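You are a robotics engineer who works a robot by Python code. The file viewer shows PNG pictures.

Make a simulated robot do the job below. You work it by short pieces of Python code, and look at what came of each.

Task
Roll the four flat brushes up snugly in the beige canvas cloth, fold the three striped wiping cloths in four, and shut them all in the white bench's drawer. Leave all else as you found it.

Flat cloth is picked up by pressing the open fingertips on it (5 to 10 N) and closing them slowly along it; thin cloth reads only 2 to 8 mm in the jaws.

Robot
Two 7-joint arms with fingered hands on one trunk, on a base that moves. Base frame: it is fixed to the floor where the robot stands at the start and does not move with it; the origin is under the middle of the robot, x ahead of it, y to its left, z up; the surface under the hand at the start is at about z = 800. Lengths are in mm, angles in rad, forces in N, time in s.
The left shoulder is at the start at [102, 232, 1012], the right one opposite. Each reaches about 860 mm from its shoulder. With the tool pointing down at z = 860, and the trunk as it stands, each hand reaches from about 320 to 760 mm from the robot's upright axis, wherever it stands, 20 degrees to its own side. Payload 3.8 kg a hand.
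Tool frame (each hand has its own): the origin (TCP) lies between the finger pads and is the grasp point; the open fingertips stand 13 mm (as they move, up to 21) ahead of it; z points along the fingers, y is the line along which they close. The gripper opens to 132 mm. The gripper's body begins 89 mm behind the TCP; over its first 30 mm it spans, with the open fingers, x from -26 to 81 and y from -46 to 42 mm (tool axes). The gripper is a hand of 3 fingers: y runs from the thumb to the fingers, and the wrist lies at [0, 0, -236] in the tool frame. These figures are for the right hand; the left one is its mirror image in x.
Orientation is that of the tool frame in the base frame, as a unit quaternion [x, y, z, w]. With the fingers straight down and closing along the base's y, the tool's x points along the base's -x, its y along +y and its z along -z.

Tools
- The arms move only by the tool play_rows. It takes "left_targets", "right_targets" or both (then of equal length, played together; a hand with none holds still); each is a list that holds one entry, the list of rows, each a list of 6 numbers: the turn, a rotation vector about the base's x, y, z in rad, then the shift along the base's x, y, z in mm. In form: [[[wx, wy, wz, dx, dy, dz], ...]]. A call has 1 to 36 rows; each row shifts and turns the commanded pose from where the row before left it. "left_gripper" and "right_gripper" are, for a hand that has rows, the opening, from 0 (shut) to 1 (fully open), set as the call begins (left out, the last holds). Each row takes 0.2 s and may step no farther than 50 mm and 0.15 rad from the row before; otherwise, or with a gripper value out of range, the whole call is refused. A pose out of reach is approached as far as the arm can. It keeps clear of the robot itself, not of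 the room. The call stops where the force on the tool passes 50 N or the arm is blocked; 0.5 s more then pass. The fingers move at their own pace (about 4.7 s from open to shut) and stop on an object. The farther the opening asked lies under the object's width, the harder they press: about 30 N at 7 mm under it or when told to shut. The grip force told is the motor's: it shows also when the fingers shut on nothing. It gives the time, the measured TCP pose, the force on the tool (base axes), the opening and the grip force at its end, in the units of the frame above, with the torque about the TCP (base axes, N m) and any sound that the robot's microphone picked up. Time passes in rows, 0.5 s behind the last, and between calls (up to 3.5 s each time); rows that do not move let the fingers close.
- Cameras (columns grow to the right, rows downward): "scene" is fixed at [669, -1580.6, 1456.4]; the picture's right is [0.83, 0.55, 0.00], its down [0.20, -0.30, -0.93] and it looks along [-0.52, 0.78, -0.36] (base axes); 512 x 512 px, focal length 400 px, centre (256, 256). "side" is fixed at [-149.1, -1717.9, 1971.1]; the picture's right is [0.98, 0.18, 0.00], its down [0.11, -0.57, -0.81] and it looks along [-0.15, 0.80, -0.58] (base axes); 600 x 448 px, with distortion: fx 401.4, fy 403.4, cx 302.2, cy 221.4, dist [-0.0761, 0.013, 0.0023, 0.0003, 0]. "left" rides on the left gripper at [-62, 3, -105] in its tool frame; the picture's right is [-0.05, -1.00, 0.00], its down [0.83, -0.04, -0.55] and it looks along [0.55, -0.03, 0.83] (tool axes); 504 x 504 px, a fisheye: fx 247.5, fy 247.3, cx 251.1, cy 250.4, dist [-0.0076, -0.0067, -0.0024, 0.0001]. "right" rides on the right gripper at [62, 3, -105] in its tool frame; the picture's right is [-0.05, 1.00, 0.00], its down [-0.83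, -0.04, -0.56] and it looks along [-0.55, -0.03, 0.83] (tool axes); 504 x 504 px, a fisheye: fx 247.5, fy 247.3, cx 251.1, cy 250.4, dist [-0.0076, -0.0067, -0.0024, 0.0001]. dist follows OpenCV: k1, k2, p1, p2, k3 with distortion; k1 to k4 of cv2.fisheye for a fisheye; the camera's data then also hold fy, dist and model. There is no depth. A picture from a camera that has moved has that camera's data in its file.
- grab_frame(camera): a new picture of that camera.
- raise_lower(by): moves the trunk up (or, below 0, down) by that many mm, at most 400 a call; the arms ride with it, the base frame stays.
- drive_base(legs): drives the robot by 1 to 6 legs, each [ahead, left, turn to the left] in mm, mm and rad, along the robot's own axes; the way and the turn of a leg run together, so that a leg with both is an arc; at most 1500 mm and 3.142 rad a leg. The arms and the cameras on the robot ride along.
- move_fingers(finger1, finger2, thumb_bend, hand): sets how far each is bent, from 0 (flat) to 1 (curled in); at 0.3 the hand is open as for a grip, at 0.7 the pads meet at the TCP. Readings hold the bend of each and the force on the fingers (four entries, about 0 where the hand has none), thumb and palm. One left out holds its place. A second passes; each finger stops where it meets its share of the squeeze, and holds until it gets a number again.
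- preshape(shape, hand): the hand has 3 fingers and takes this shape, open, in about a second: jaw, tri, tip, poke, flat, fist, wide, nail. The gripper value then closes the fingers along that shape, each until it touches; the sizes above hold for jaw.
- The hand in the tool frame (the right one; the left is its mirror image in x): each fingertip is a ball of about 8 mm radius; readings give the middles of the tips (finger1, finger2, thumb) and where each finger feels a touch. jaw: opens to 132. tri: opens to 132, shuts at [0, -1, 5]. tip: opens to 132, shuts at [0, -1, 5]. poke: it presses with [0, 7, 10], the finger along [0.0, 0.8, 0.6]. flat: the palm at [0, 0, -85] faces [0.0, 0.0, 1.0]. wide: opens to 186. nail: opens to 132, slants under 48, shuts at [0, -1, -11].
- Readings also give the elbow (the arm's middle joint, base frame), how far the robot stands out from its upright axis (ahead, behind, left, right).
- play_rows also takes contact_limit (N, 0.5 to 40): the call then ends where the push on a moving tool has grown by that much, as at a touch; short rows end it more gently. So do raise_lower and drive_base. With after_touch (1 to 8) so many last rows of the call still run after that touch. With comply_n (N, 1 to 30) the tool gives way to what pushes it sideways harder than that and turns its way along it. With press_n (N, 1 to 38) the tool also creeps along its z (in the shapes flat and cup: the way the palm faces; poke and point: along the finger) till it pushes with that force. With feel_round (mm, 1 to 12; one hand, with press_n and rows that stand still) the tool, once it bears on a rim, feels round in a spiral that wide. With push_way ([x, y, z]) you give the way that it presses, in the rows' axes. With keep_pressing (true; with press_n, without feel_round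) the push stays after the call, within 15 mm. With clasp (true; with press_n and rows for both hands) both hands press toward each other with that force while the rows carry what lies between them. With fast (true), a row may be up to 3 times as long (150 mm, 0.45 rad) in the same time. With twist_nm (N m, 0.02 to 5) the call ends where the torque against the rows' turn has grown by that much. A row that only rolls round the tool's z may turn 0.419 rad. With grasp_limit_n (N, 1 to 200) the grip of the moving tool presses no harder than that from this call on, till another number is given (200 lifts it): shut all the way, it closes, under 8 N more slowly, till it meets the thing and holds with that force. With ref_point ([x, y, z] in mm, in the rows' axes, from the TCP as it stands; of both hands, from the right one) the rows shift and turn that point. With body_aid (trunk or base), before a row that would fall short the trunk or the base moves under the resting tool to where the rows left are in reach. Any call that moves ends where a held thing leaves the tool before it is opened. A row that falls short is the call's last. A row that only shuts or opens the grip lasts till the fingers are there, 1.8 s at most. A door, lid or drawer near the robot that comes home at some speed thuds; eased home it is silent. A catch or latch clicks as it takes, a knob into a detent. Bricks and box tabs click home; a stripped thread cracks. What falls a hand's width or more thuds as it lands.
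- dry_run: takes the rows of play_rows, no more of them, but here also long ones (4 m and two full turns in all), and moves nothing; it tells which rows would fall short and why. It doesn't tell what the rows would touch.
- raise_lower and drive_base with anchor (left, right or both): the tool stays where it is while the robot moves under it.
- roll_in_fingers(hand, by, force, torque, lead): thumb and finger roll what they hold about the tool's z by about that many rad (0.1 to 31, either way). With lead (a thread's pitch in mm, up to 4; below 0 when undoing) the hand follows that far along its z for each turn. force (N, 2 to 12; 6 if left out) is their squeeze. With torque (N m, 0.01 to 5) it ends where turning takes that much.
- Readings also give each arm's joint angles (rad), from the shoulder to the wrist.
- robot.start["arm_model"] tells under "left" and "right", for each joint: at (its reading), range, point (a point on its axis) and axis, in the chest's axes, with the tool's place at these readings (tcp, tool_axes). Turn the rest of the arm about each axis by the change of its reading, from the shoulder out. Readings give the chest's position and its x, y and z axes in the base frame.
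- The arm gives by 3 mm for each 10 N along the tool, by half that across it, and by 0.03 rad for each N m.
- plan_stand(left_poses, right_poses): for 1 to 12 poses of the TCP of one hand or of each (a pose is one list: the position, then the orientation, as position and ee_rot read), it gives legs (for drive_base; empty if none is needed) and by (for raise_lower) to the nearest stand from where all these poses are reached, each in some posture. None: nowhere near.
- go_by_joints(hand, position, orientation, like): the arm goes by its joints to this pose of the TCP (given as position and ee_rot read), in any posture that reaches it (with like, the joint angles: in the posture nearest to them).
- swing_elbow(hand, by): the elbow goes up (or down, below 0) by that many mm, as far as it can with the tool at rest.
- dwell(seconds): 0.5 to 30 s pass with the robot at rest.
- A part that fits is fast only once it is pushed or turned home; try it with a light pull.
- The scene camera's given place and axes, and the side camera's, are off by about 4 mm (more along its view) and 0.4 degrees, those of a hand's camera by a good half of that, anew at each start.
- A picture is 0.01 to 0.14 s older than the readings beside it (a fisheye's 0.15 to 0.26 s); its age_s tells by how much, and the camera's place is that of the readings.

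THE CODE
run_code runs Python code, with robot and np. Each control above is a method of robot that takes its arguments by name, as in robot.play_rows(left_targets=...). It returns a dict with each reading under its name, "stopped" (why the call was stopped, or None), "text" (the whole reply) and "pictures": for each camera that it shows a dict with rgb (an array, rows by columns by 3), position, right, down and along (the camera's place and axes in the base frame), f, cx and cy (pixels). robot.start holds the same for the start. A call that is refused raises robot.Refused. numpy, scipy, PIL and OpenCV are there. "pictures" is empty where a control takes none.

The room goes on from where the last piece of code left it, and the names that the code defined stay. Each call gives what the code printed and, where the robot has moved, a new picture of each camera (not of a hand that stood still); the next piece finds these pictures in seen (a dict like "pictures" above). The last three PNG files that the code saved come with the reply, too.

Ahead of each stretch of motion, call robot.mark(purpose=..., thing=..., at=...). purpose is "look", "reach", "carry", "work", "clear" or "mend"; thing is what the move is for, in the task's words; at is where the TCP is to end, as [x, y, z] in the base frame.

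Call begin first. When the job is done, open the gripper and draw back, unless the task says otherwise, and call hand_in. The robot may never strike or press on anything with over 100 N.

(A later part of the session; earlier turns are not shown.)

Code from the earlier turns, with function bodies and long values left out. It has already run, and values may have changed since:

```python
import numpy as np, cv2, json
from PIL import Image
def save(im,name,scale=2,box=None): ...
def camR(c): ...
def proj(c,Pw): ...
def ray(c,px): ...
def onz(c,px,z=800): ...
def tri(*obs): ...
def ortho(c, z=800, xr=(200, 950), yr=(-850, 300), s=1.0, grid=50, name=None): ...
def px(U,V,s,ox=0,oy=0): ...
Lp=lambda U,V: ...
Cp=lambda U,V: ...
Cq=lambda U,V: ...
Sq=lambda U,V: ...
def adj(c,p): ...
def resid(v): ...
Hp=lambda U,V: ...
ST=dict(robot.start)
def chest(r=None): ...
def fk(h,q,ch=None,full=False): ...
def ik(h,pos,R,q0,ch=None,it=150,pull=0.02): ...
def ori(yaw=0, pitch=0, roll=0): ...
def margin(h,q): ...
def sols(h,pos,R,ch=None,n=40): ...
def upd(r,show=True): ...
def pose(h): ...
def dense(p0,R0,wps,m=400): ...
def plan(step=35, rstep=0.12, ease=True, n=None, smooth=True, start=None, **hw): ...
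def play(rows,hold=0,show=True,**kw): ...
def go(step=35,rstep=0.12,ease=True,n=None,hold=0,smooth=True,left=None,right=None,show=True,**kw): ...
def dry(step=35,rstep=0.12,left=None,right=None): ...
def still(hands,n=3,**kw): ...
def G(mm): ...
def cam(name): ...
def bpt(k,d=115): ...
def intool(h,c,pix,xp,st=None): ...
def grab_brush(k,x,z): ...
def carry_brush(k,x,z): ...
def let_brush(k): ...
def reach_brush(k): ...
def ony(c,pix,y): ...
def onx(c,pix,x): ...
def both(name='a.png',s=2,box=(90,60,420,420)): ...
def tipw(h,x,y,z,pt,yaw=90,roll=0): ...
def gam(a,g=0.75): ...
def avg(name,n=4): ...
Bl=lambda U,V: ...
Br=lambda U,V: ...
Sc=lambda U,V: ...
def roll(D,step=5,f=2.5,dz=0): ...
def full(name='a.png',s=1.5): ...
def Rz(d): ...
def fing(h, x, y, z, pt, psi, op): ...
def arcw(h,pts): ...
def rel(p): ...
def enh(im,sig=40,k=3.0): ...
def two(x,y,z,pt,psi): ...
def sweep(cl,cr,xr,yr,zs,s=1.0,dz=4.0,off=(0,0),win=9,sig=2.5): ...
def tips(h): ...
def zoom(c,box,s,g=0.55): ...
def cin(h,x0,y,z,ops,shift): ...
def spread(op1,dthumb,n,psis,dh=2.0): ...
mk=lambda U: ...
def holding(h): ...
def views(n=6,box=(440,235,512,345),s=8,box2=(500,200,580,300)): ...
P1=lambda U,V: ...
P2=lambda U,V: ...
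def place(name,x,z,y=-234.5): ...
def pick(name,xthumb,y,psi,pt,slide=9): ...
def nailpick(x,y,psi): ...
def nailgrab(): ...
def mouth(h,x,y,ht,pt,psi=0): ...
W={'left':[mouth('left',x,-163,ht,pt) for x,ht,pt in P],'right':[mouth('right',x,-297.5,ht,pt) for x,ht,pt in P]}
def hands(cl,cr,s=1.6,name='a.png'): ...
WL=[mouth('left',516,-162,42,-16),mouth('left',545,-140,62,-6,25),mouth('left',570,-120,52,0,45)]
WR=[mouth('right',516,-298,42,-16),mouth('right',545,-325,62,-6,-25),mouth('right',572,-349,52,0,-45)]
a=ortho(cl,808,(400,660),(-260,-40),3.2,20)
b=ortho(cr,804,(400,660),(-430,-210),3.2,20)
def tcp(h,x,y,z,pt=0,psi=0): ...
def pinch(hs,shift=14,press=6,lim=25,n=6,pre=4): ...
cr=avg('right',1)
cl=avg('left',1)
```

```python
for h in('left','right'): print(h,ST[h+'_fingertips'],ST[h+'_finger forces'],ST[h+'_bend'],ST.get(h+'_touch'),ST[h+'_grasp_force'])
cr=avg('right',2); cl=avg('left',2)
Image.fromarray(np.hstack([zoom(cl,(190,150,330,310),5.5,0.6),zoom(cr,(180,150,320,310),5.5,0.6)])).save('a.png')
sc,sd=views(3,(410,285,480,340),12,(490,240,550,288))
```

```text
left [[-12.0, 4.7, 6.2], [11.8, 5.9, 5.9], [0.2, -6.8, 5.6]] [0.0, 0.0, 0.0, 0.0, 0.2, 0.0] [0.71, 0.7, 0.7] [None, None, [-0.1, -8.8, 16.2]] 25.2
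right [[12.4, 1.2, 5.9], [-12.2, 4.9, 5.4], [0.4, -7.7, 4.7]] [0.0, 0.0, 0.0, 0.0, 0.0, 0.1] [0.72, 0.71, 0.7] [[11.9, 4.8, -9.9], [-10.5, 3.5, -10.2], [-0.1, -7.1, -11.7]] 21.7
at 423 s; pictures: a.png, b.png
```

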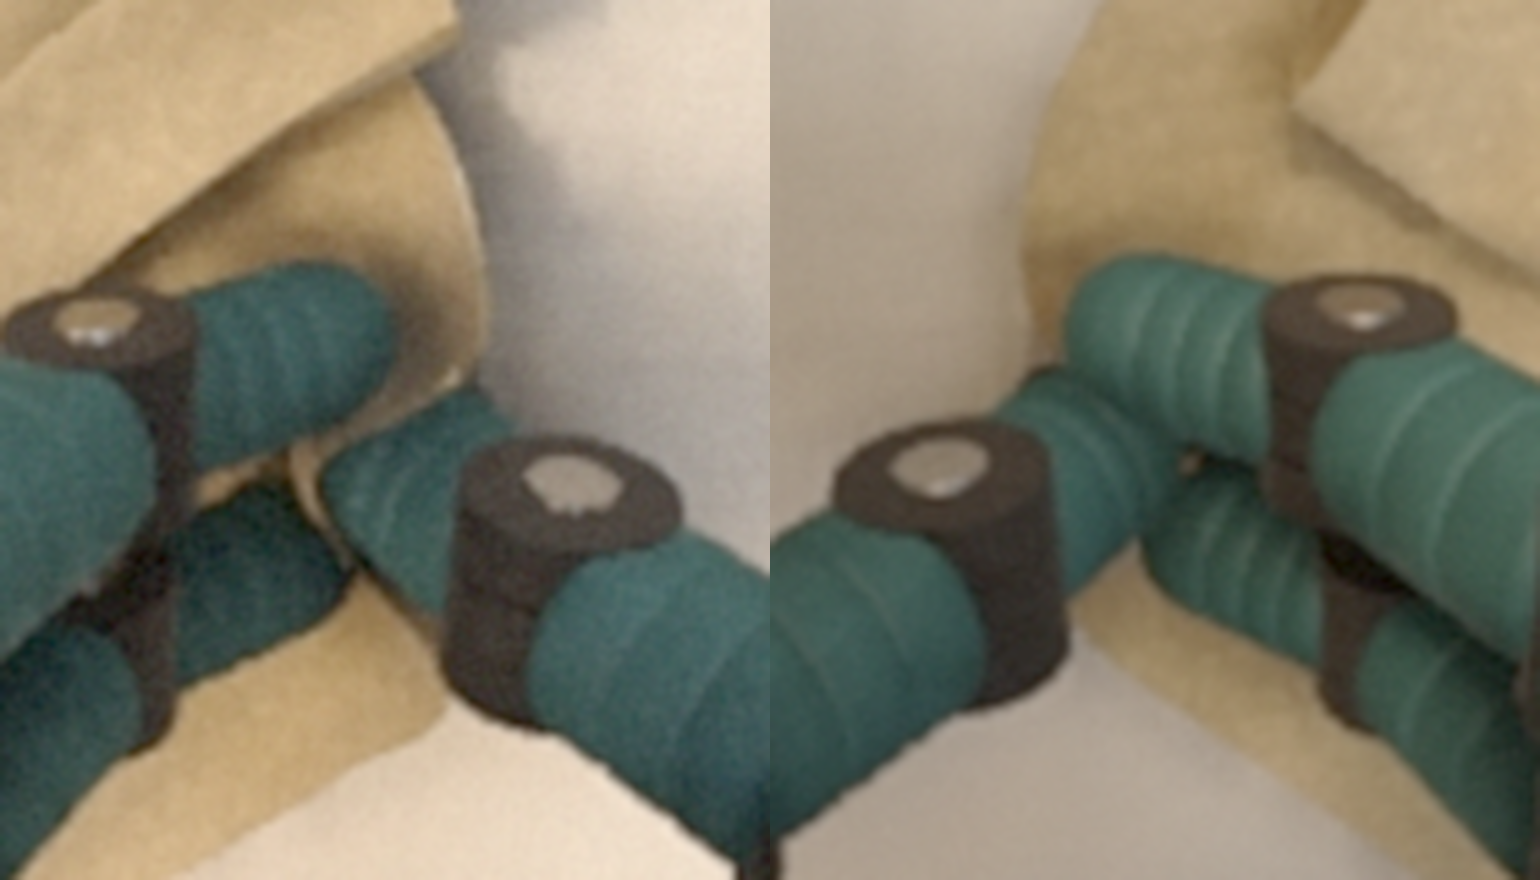

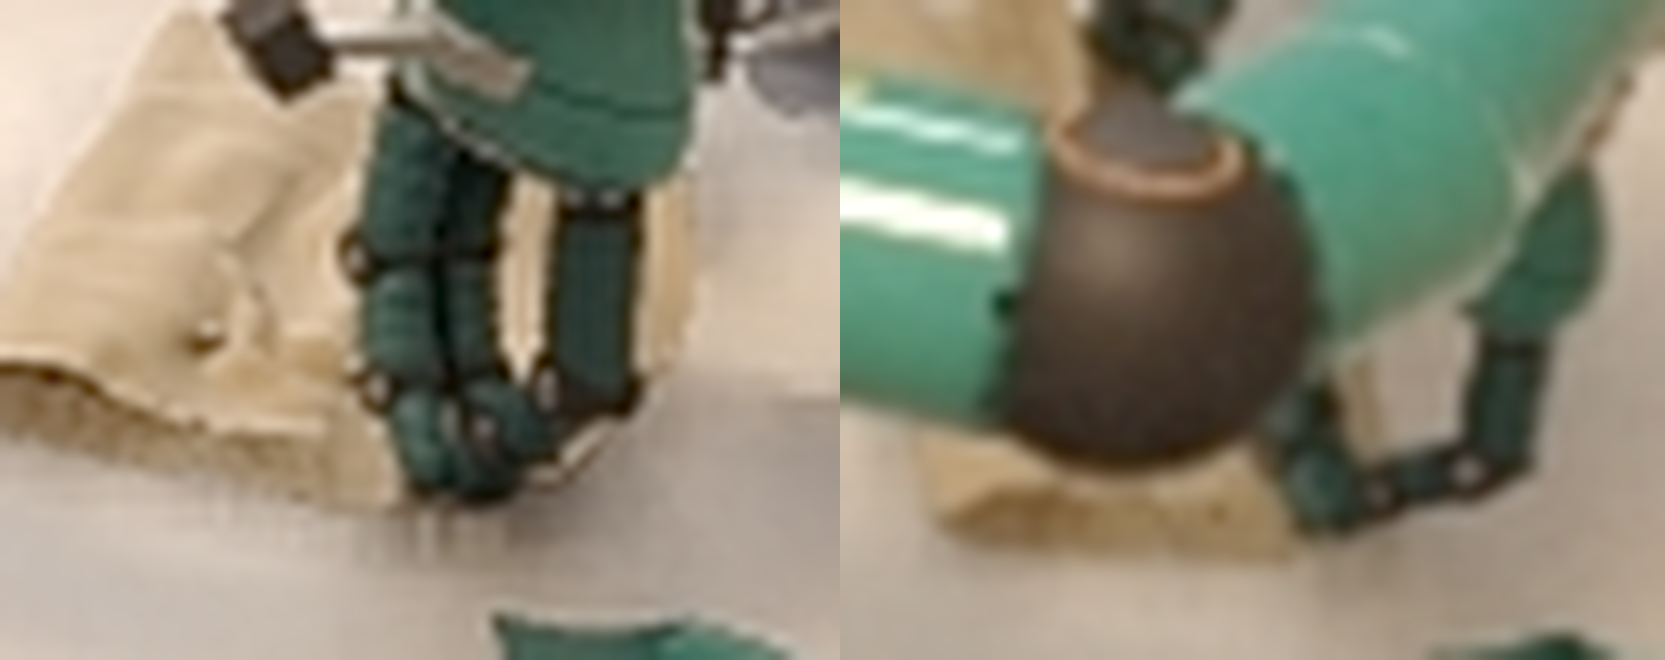

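```python
robot.mark(purpose='work',thing='beige canvas cloth, second turn over the brushes',at=[562,-347,848])
go(left=[mouth('left',567,-127,22,0,46),mouth('left',561,-126,42,0,36)],right=[mouth('right',569,-346,22,0,-46),mouth('right',563,-347,42,0,-36)],step=12)
print(holding('left'),holding('right'),ST['right_fingertips'])
cr=avg('right',1); cl=avg('left',1); hands(cl,cr)
sc,sd=views(2,(390,270,480,340),10,(470,235,545,290))
```

```text
t=424.1 stop=None
 l p=[559.0, -125.5, 850.0] F=[-0.8, -0.9, 0.6] open=0.0 g=25.0
 r p=[563.2, -347.3, 845.0] F=[-0.2, 0.7, 0.0] open=0.0 g=24.8
10.2 4.6 [[11.9, -4.3, 3.7], [-11.9, 4.1, 6.0], [0.2, -4.7, 2.5]]
at 424 s; pictures: scene, right, left, side, a.png, b.png
```

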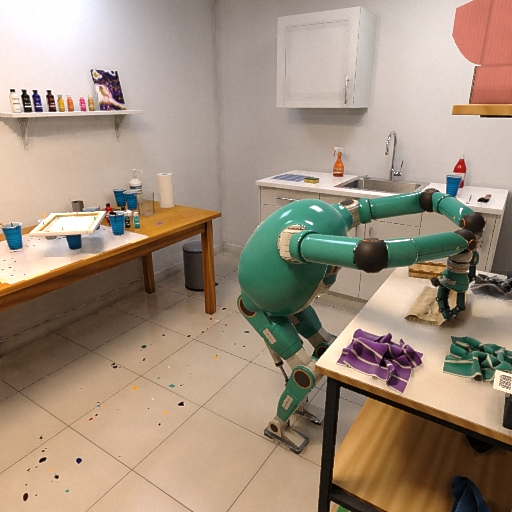

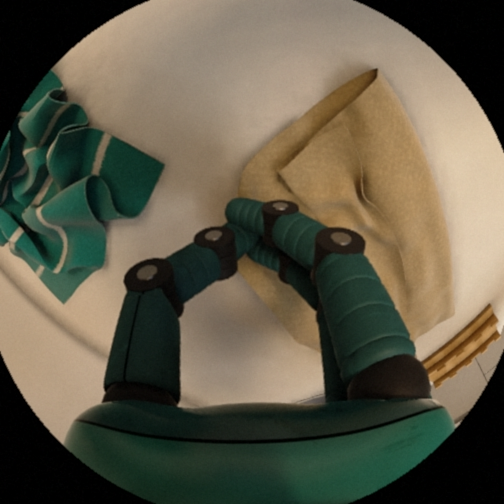

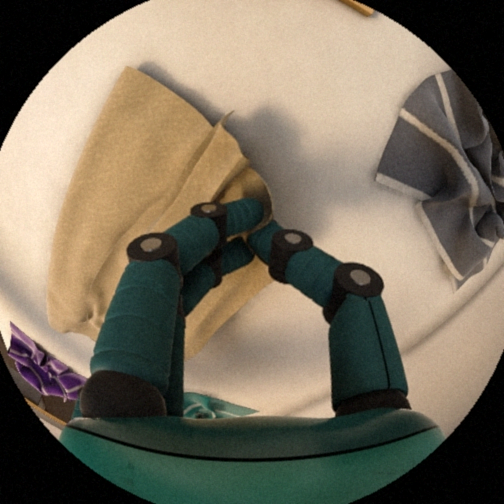

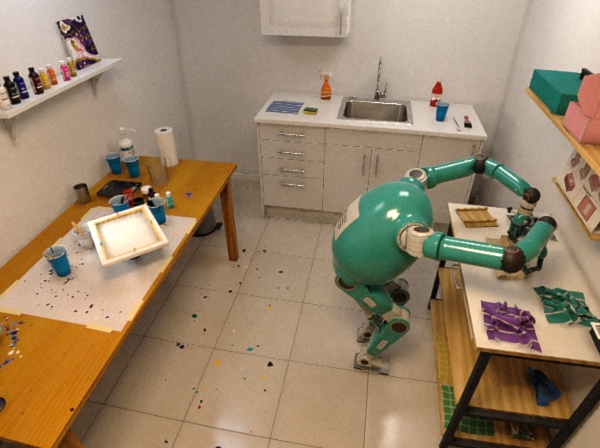

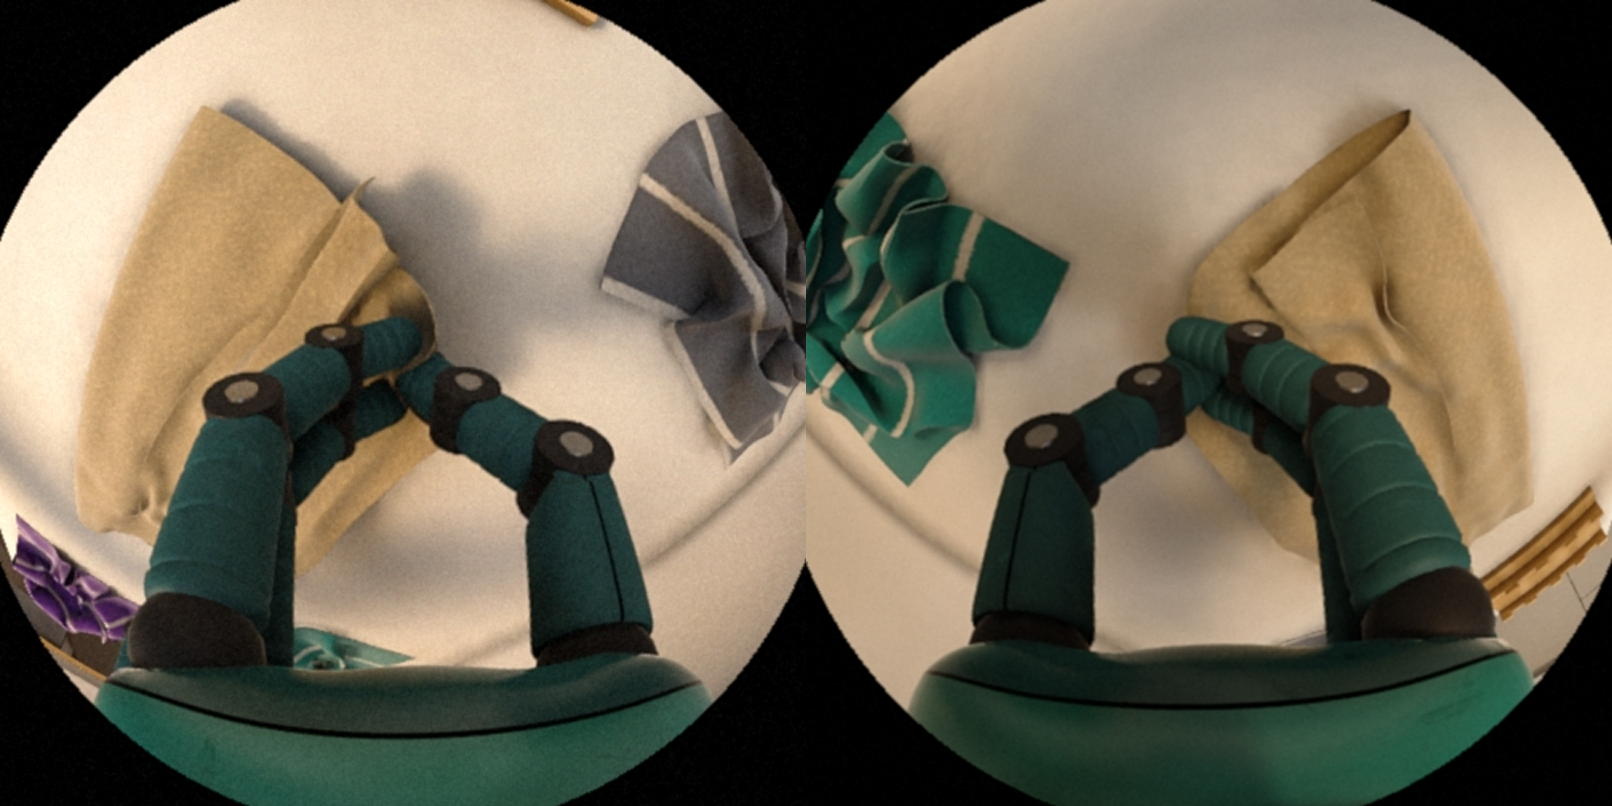

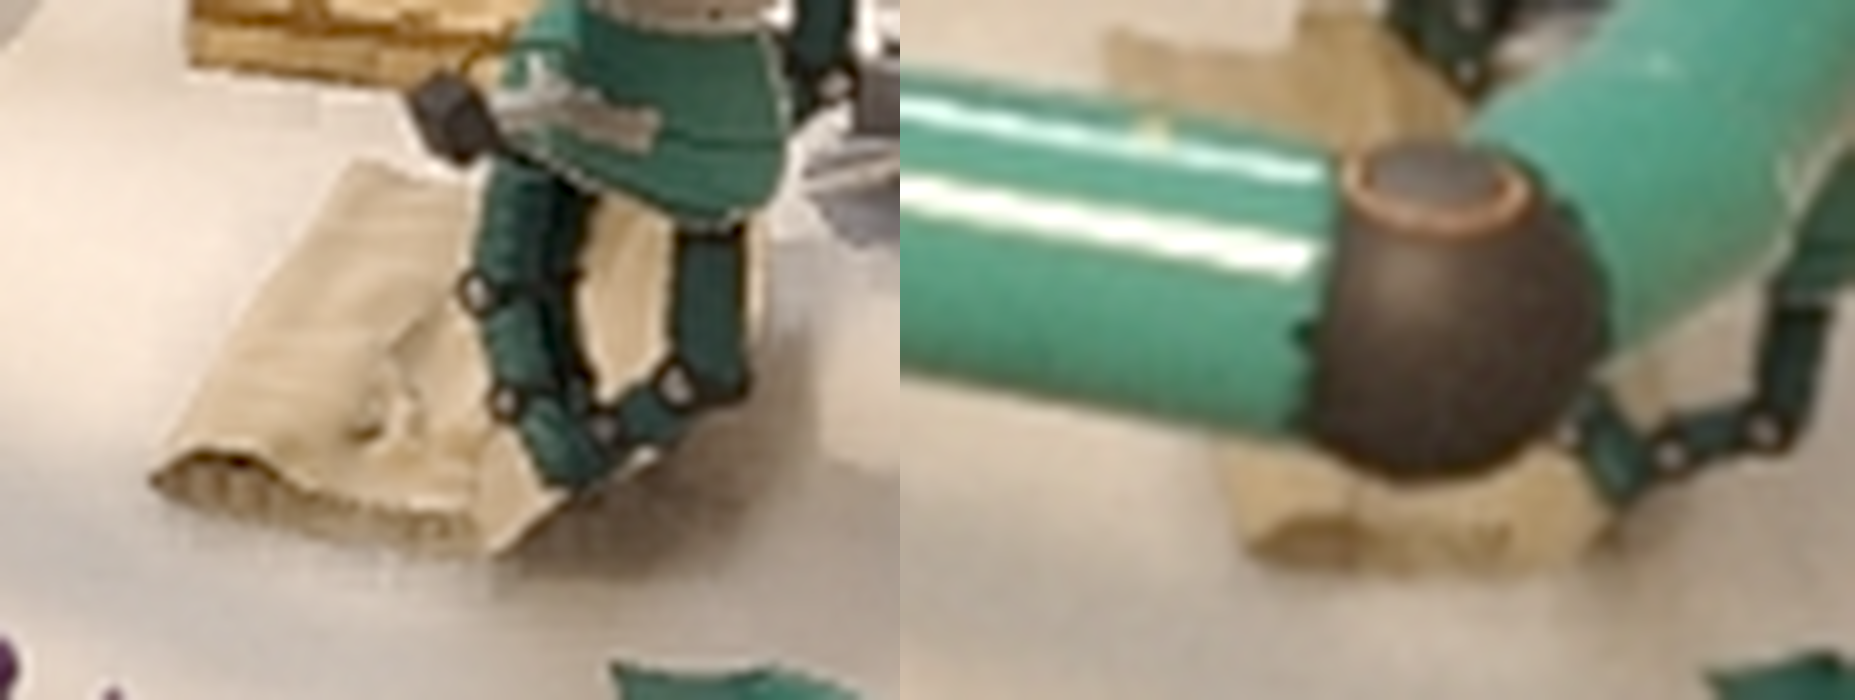

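```python
go(left=[mouth('left',548,-124,59,0,26),mouth('left',530,-123,71,0,16)],right=[mouth('right',556,-354,63,0,-28),mouth('right',536,-359,79,0,-18)],step=12)
print(holding('left'),holding('right'),ST['right_fingertips'])
cr=avg('right',1); cl=avg('left',1); hands(cl,cr)
sc,sd=views(2,(390,265,480,340),10,(470,230,545,290))
```

```text
t=425.8 stop=None
 l p=[526.9, -123.8, 883.0] F=[-0.4, -2.7, 0.6] open=0.0 g=24.5
 r p=[535.7, -359.6, 887.3] F=[-0.1, 3.1, 0.2] open=0.0 g=24.4
9.2 4.0 [[11.9, -4.3, 3.7], [-12.1, 3.4, 6.3], [-0.3, -4.4, 3.0]]
at 427 s; pictures: scene, right, left, side, a.png, b.png
```

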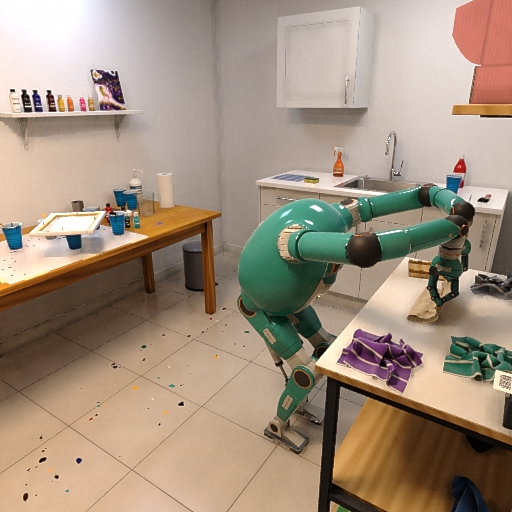

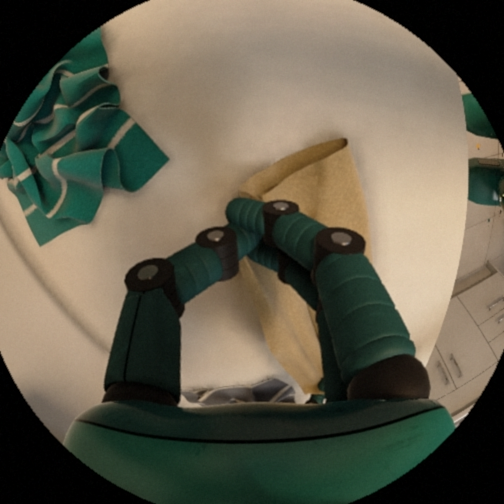

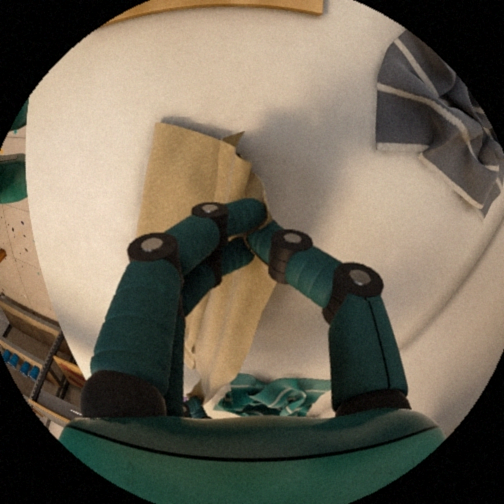

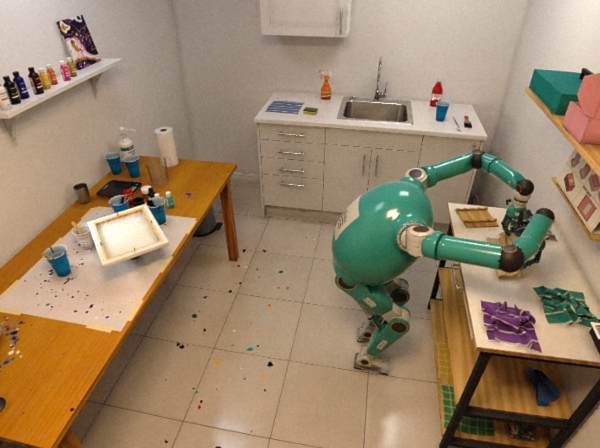

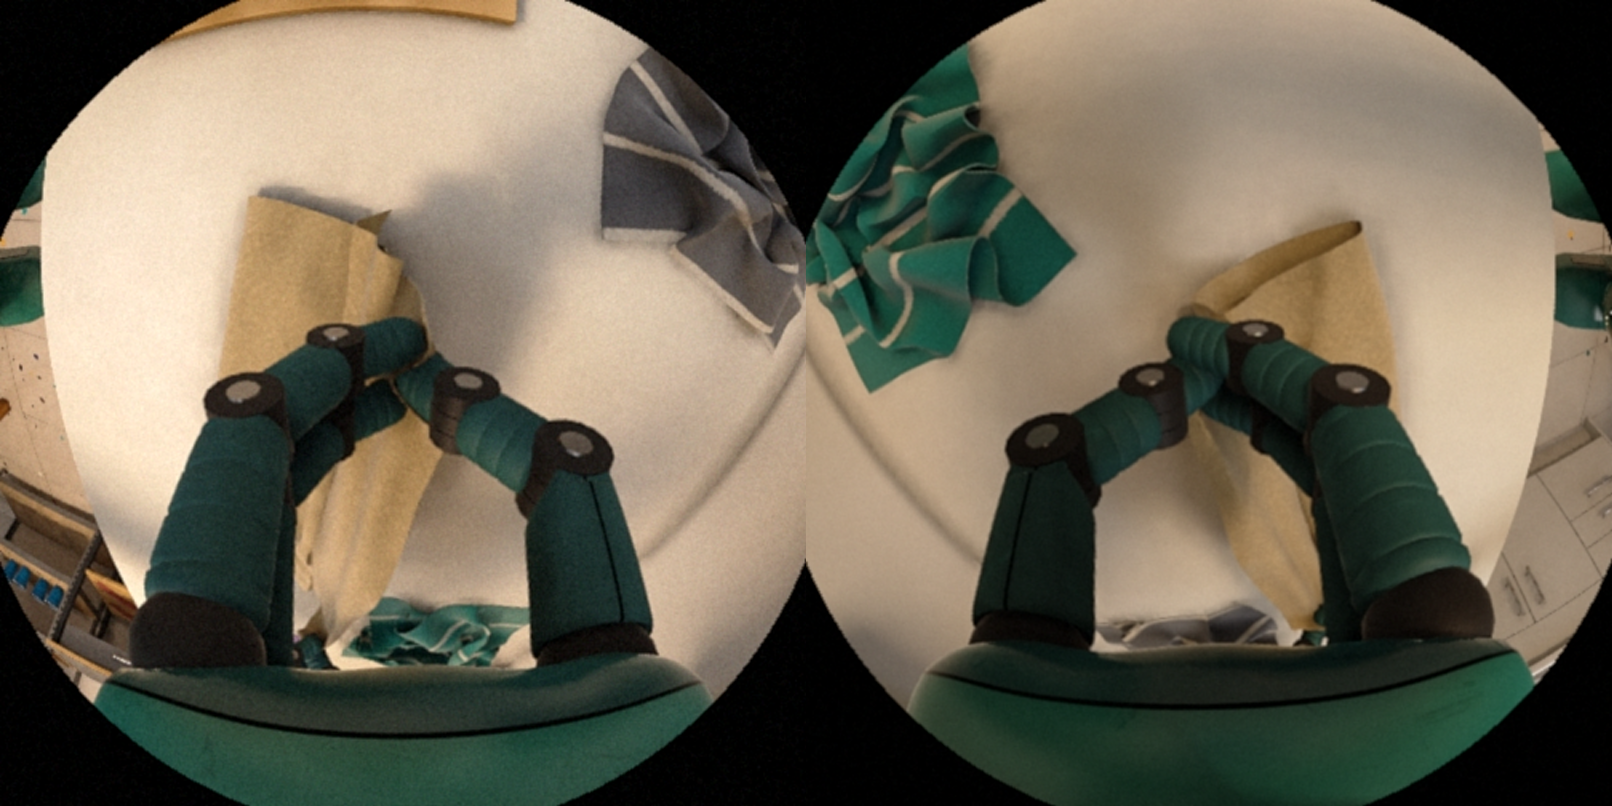

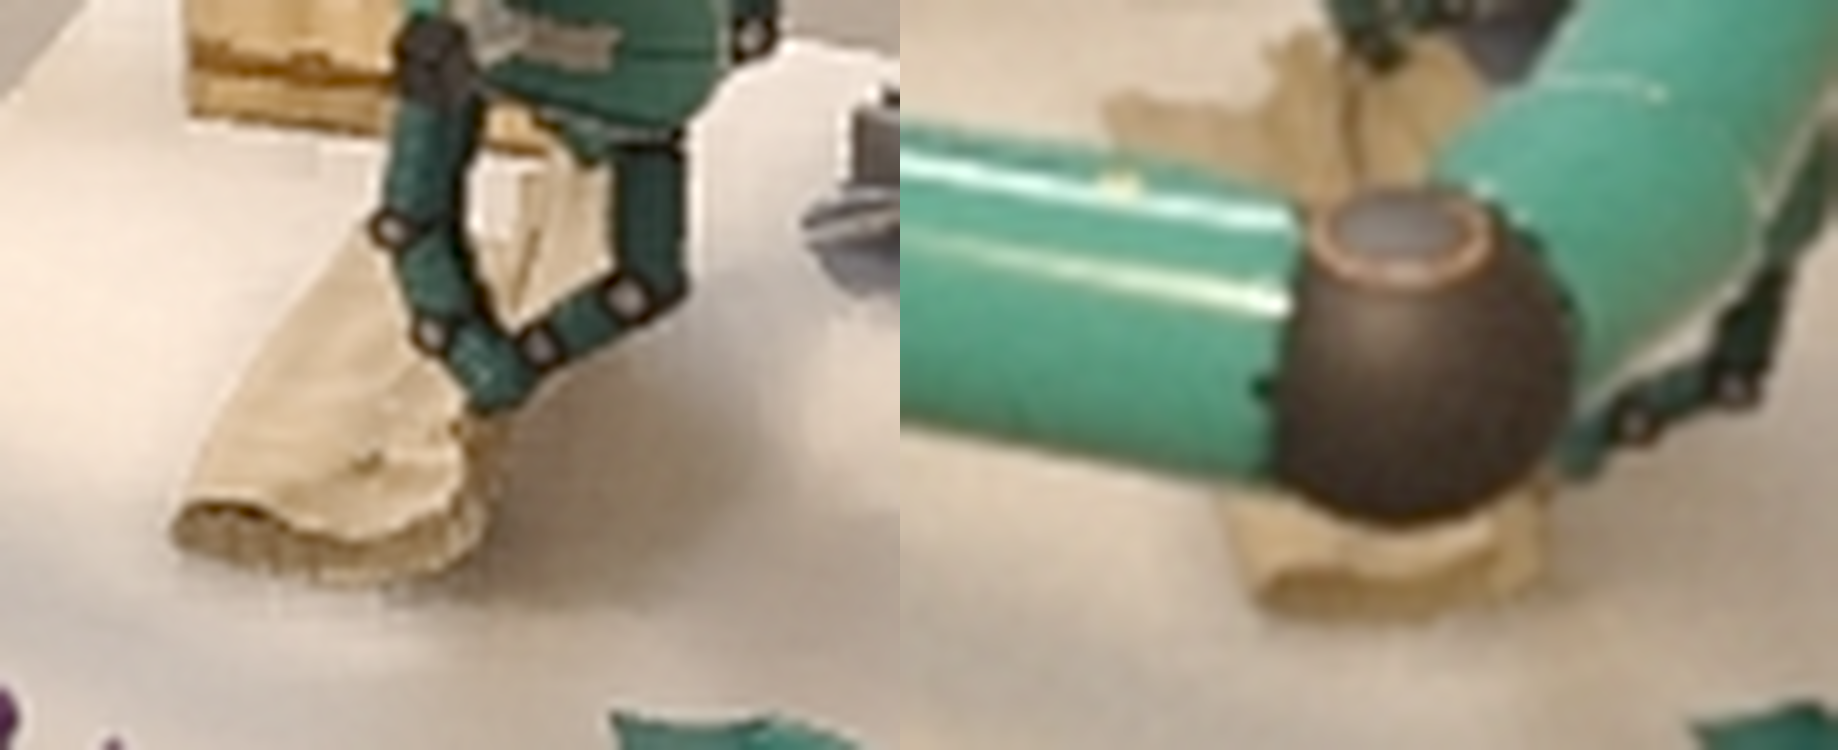

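```python
def prof(c,y,xr=(380,600),zr=(790,910),s=4,grid=20,g=0.75):
    xs=np.arange(xr[0],xr[1],1/s); zs=np.arange(zr[1],zr[0],-1/s)
    X,Z=np.meshgrid(xs,zs)
    uv=proj(c,np.stack([X,np.full_like(X,y),Z],-1)).astype(np.float32)
    im=cv2.remap(np.asarray(c['rgb']).astype(np.uint8),uv[...,0],uv[...,1],cv2.INTER_CUBIC)
    im=np.ascontiguousarray((255*(im/255.)**g).astype(np.uint8)); ov=im.copy()
    for x in range(int(np.ceil(xr[0]/grid)*grid),int(xr[1])+1,grid): q=int((x-xr[0])*s); cv2.line(ov,(q,0),(q,im.shape[0]),(0,255,255),1)
    for z in range(int(np.ceil(zr[0]/grid)*grid),int(zr[1])+1,grid): r=int((zr[1]-z)*s); cv2.line(ov,(0,r),(im.shape[1],r),(0,255,255),1)
    im=cv2.addWeighted(im,0.75,ov,0.25,0)
    for x in range(int(np.ceil(xr[0]/grid)*grid),int(xr[1])+1,grid): cv2.putText(im,str(x),(int((x-xr[0])*s)+1,12),0,0.4,(255,0,0),1,cv2.LINE_AA)
    for z in range(int(np.ceil(zr[0]/grid)*grid),int(zr[1])+1,grid): cv2.putText(im,str(z),(2,int((zr[1]-z)*s)-2),0,0.4,(255,0,0),1,cv2.LINE_AA)
    return im
sc=avg('scene',4); sd=avg('side',4)
Image.fromarray(np.hstack([prof(sc,-372),prof(sd,-372)])).save('b.png')
a=ortho(cl,814,(400,600),(-260,-60),3.2,20); b=ortho(cr,808,(400,600),(-420,-220),3.2,20)
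Image.fromarray(np.hstack([a,b])).save('c.png')
print(tips('right'))
```

```text
[[ 536.20661353 -372.24503555  883.60724781]
 [ 536.06775864 -347.04236167  880.98886119]
 [ 539.97332144 -360.6391426   884.28190349]]
at 427 s; pictures: b.png, c.png
```

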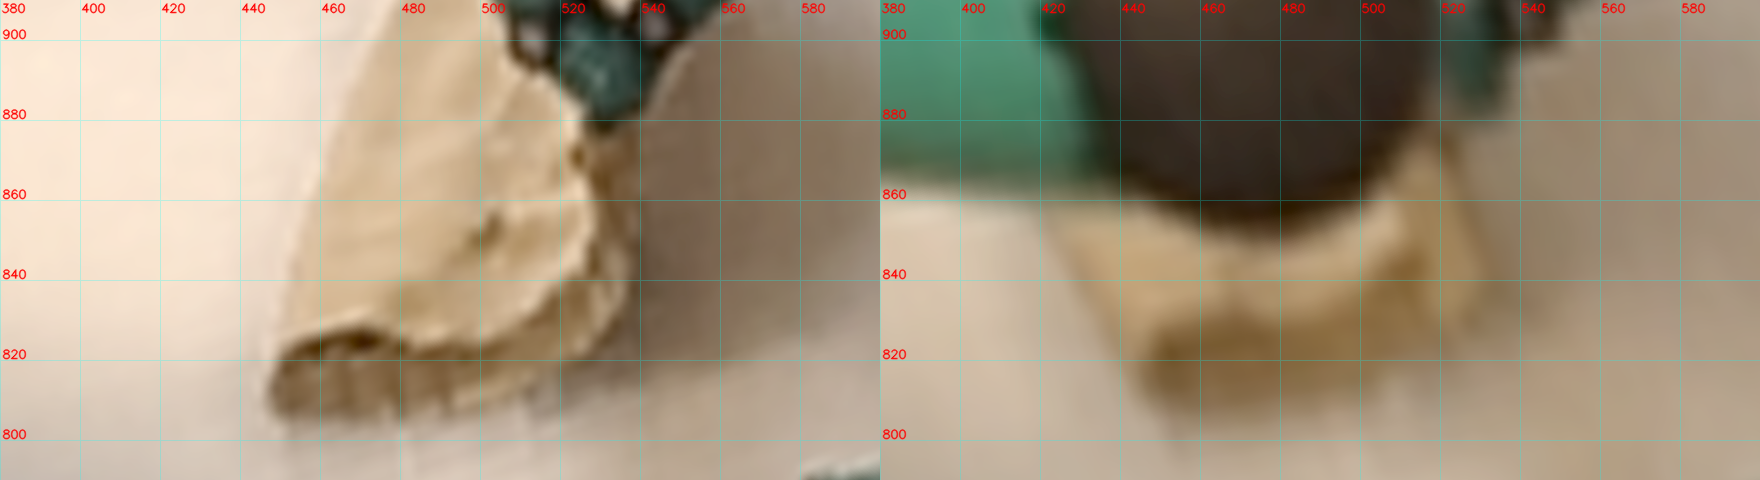

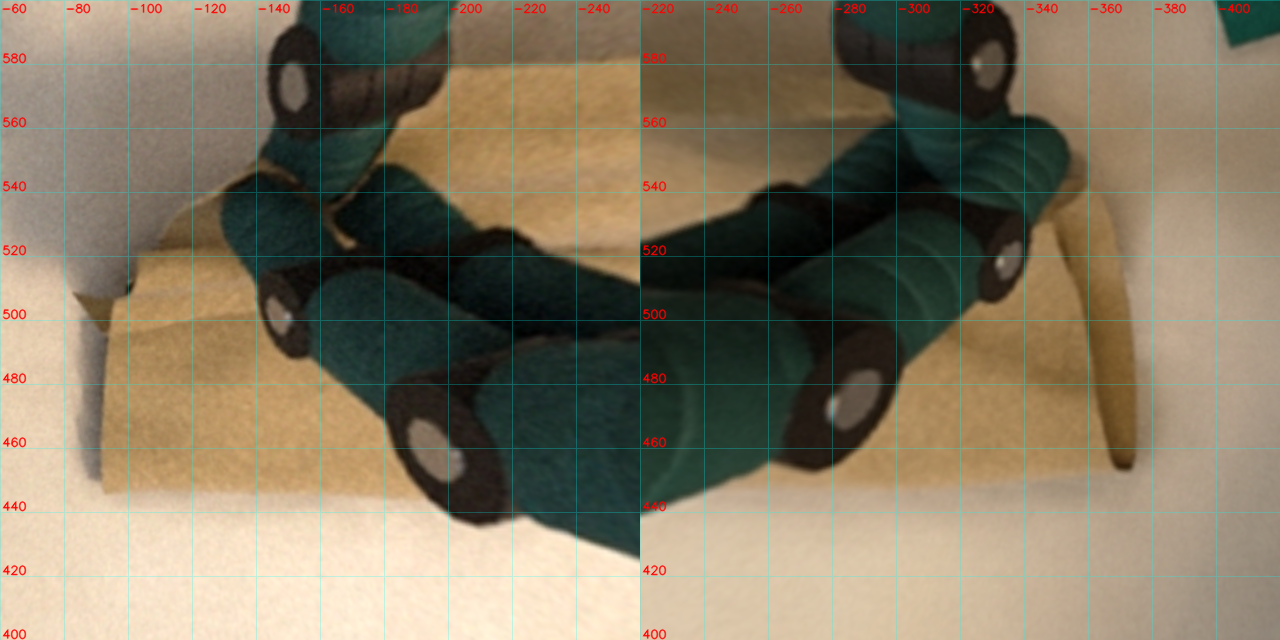

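```python
go(left=[mouth('left',512,-125,85,0,8),mouth('left',492,-125,95,0,0)],right=[mouth('right',516,-358,96,0,-9),mouth('right',494,-357.5,108,0,0)],step=12)
print(holding('left'),holding('right'),ST['right_fingertips'])
cr=avg('right',1); cl=avg('left',1); hands(cl,cr)
sc=avg('scene',3); sd=avg('side',3)
Image.fromarray(np.hstack([prof(sc,-372,zr=(790,930)),prof(sd,-372,zr=(790,930))])).save('b.png')
a=ortho(cl,814,(380,580),(-260,-60),3.2,20); b=ortho(cr,808,(380,580),(-420,-220),3.2,20)
Image.fromarray(np.hstack([a,b])).save('c.png')
```

```text
t=428.9 stop=None
 l p=[489.0, -124.1, 906.4] F=[0.0, -0.4, 0.9] open=0.0 g=24.7
 r p=[494.5, -357.3, 915.3] F=[0.0, 0.6, -0.1] open=0.0 g=25.4
9.2 0.6 [[11.9, -4.3, 3.7], [-11.8, 2.2, 5.6], [0.0, -1.6, 1.8]]
at 429 s; pictures: scene, right, left, side, a.png, b.png, c.png
```

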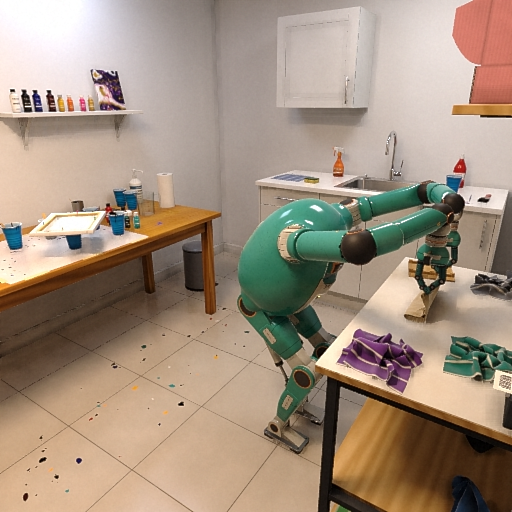

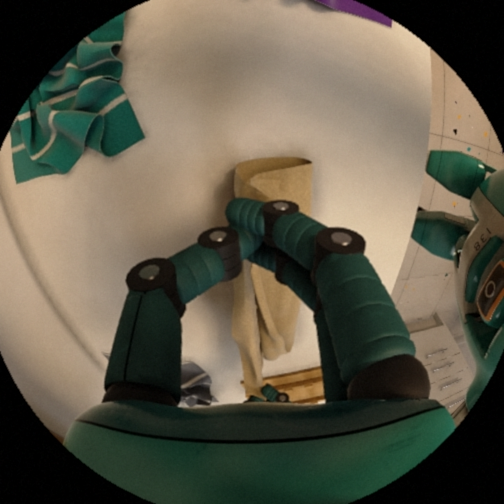

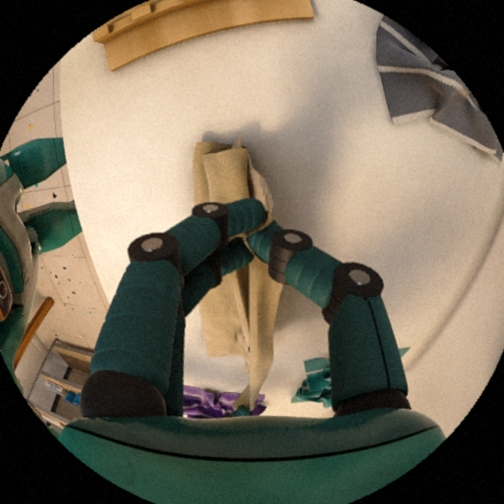

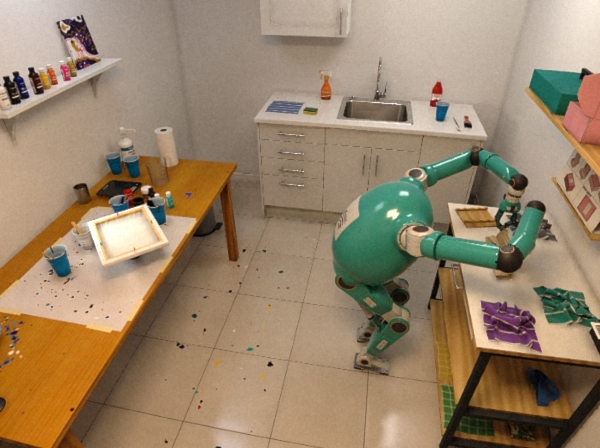

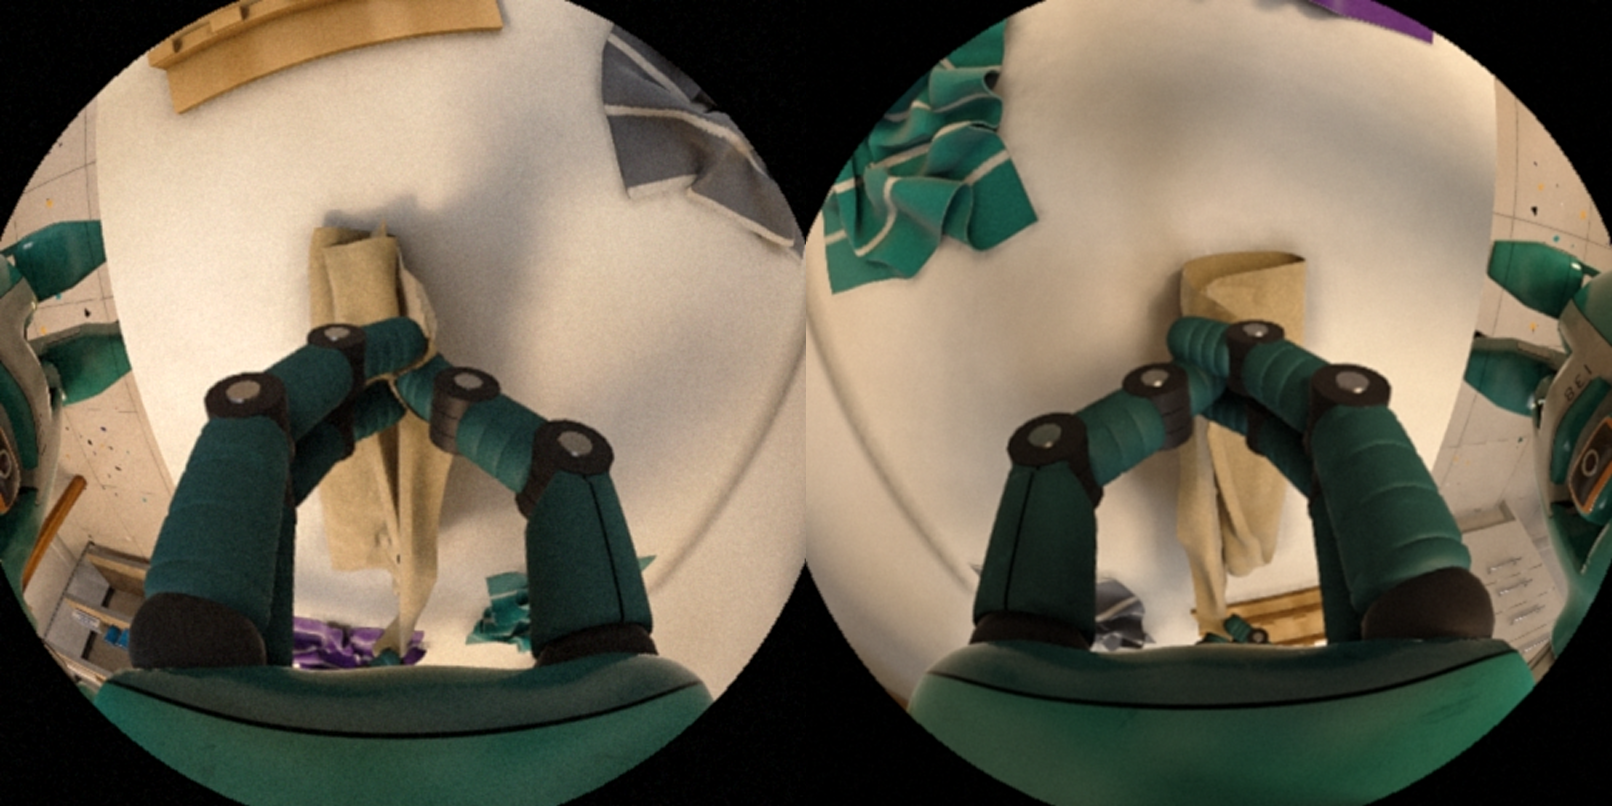

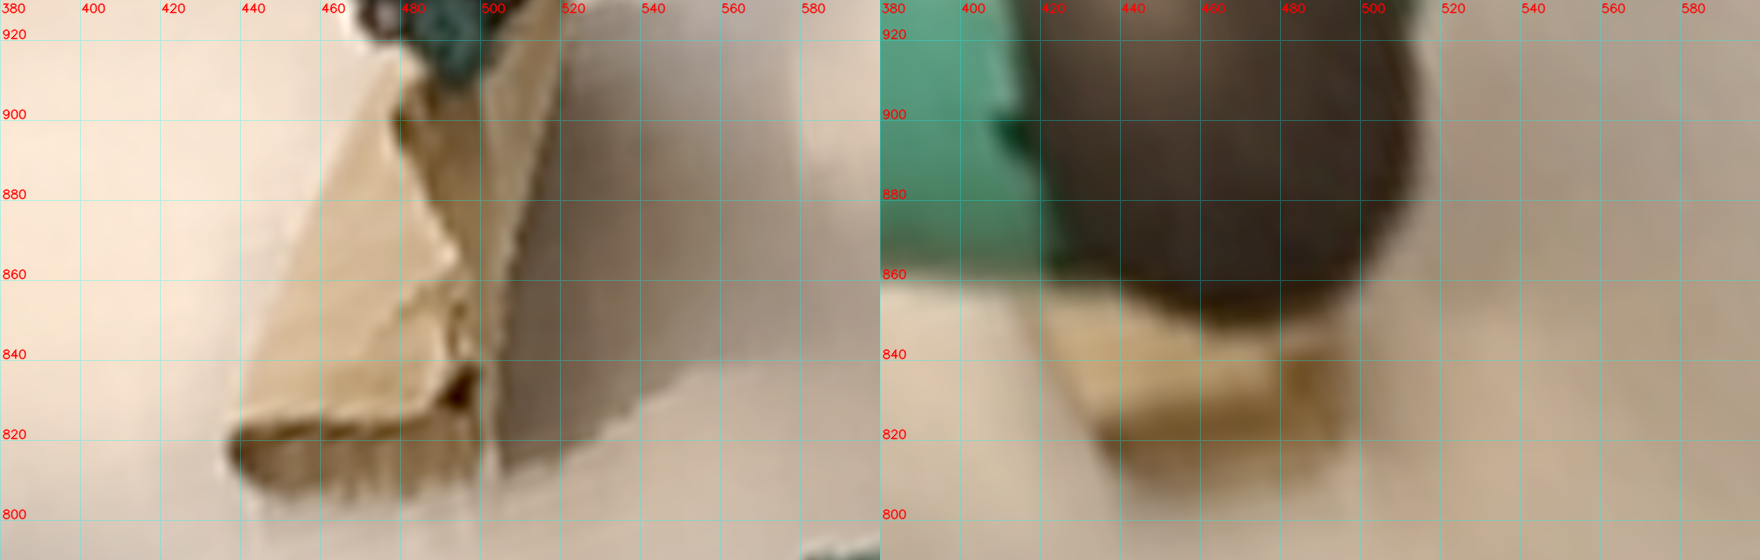

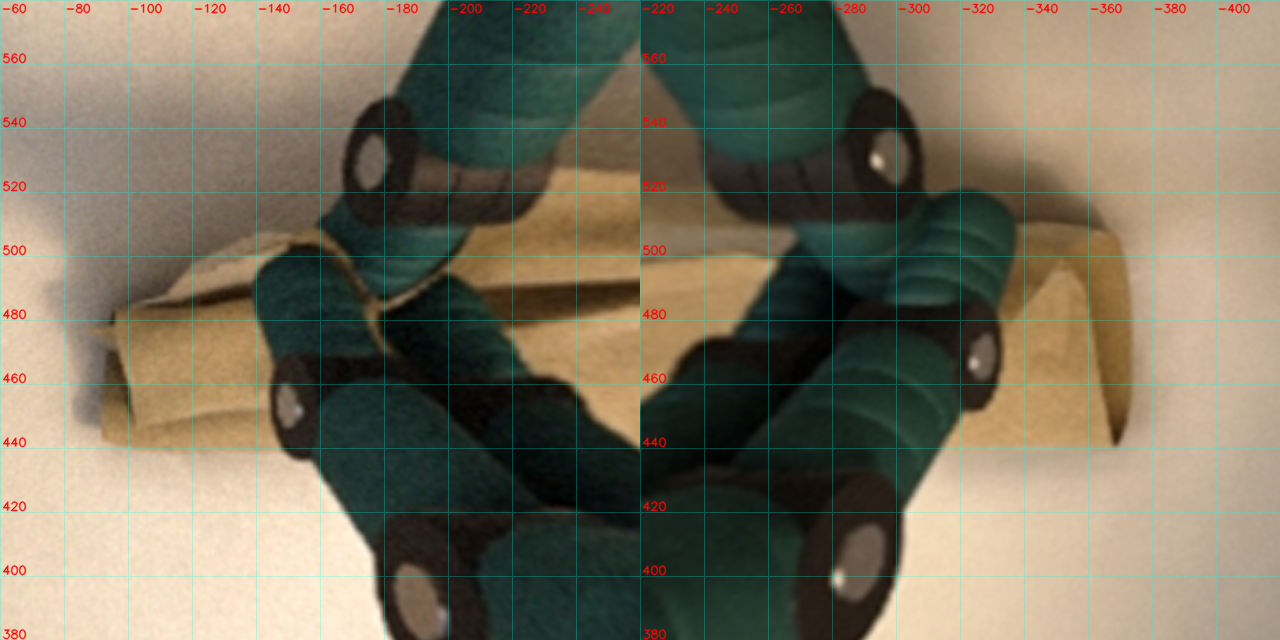

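```python
PL=[(468,94,3,-3),(444,81,9,-7),(427,59,15,-11),(421,38,20,-15)]
PR=[(471,109,3,3),(442,92,9,7),(422,65,15,11),(415,40,20,15)]
WL=[mouth('left',x,-124,h,pt,ps) for x,h,pt,ps in PL]; WR=[mouth('right',x,-358,h,pt,ps) for x,h,pt,ps in PR]
dry(14,0.12,WL,WR)
go(left=WL,right=WR,step=14)
print(holding('left'),holding('right'),ST['right_fingertips'])
cr=avg('right',1); cl=avg('left',1); hands(cl,cr)
sc=avg('scene',3); sd=avg('side',3)
Image.fromarray(np.hstack([prof(sc,-372,xr=(360,580),zr=(790,900)),prof(sd,-372,xr=(360,580),zr=(790,900))])).save('b.png')
a=ortho(cl,824,(360,560),(-280,-60),3.2,20); b=ortho(cr,820,(360,560),(-420,-200),3.2,20)
Image.fromarray(np.hstack([a,b])).save('c.png')
```

```text
10 rows: every row is in reach
left fingertips at the last pose, as now bent (base frame): [[418.0, -112.0, 843.0], [410.0, -134.0, 841.0], [422.0, -125.0, 847.0]]
right fingertips at the last pose, as now bent (base frame): [[422.0, -369.0, 846.0], [410.0, -347.0, 842.0], [416.0, -358.0, 846.0]]
t=431.6 stop=None
 l p=[416.1, -123.6, 849.1] F=[-0.2, 0.0, 0.5] open=0.0 g=24.9
 r p=[412.6, -358.5, 847.1] F=[0.0, 0.3, -0.4] open=0.0 g=13.9
8.6 -2.5 [[11.9, -0.5, 3.3], [-12.0, -4.2, 1.6], [0.1, 0.1, 1.7]]
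at 432 s; pictures: scene, right, left, side, a.png, b.png, c.png
```

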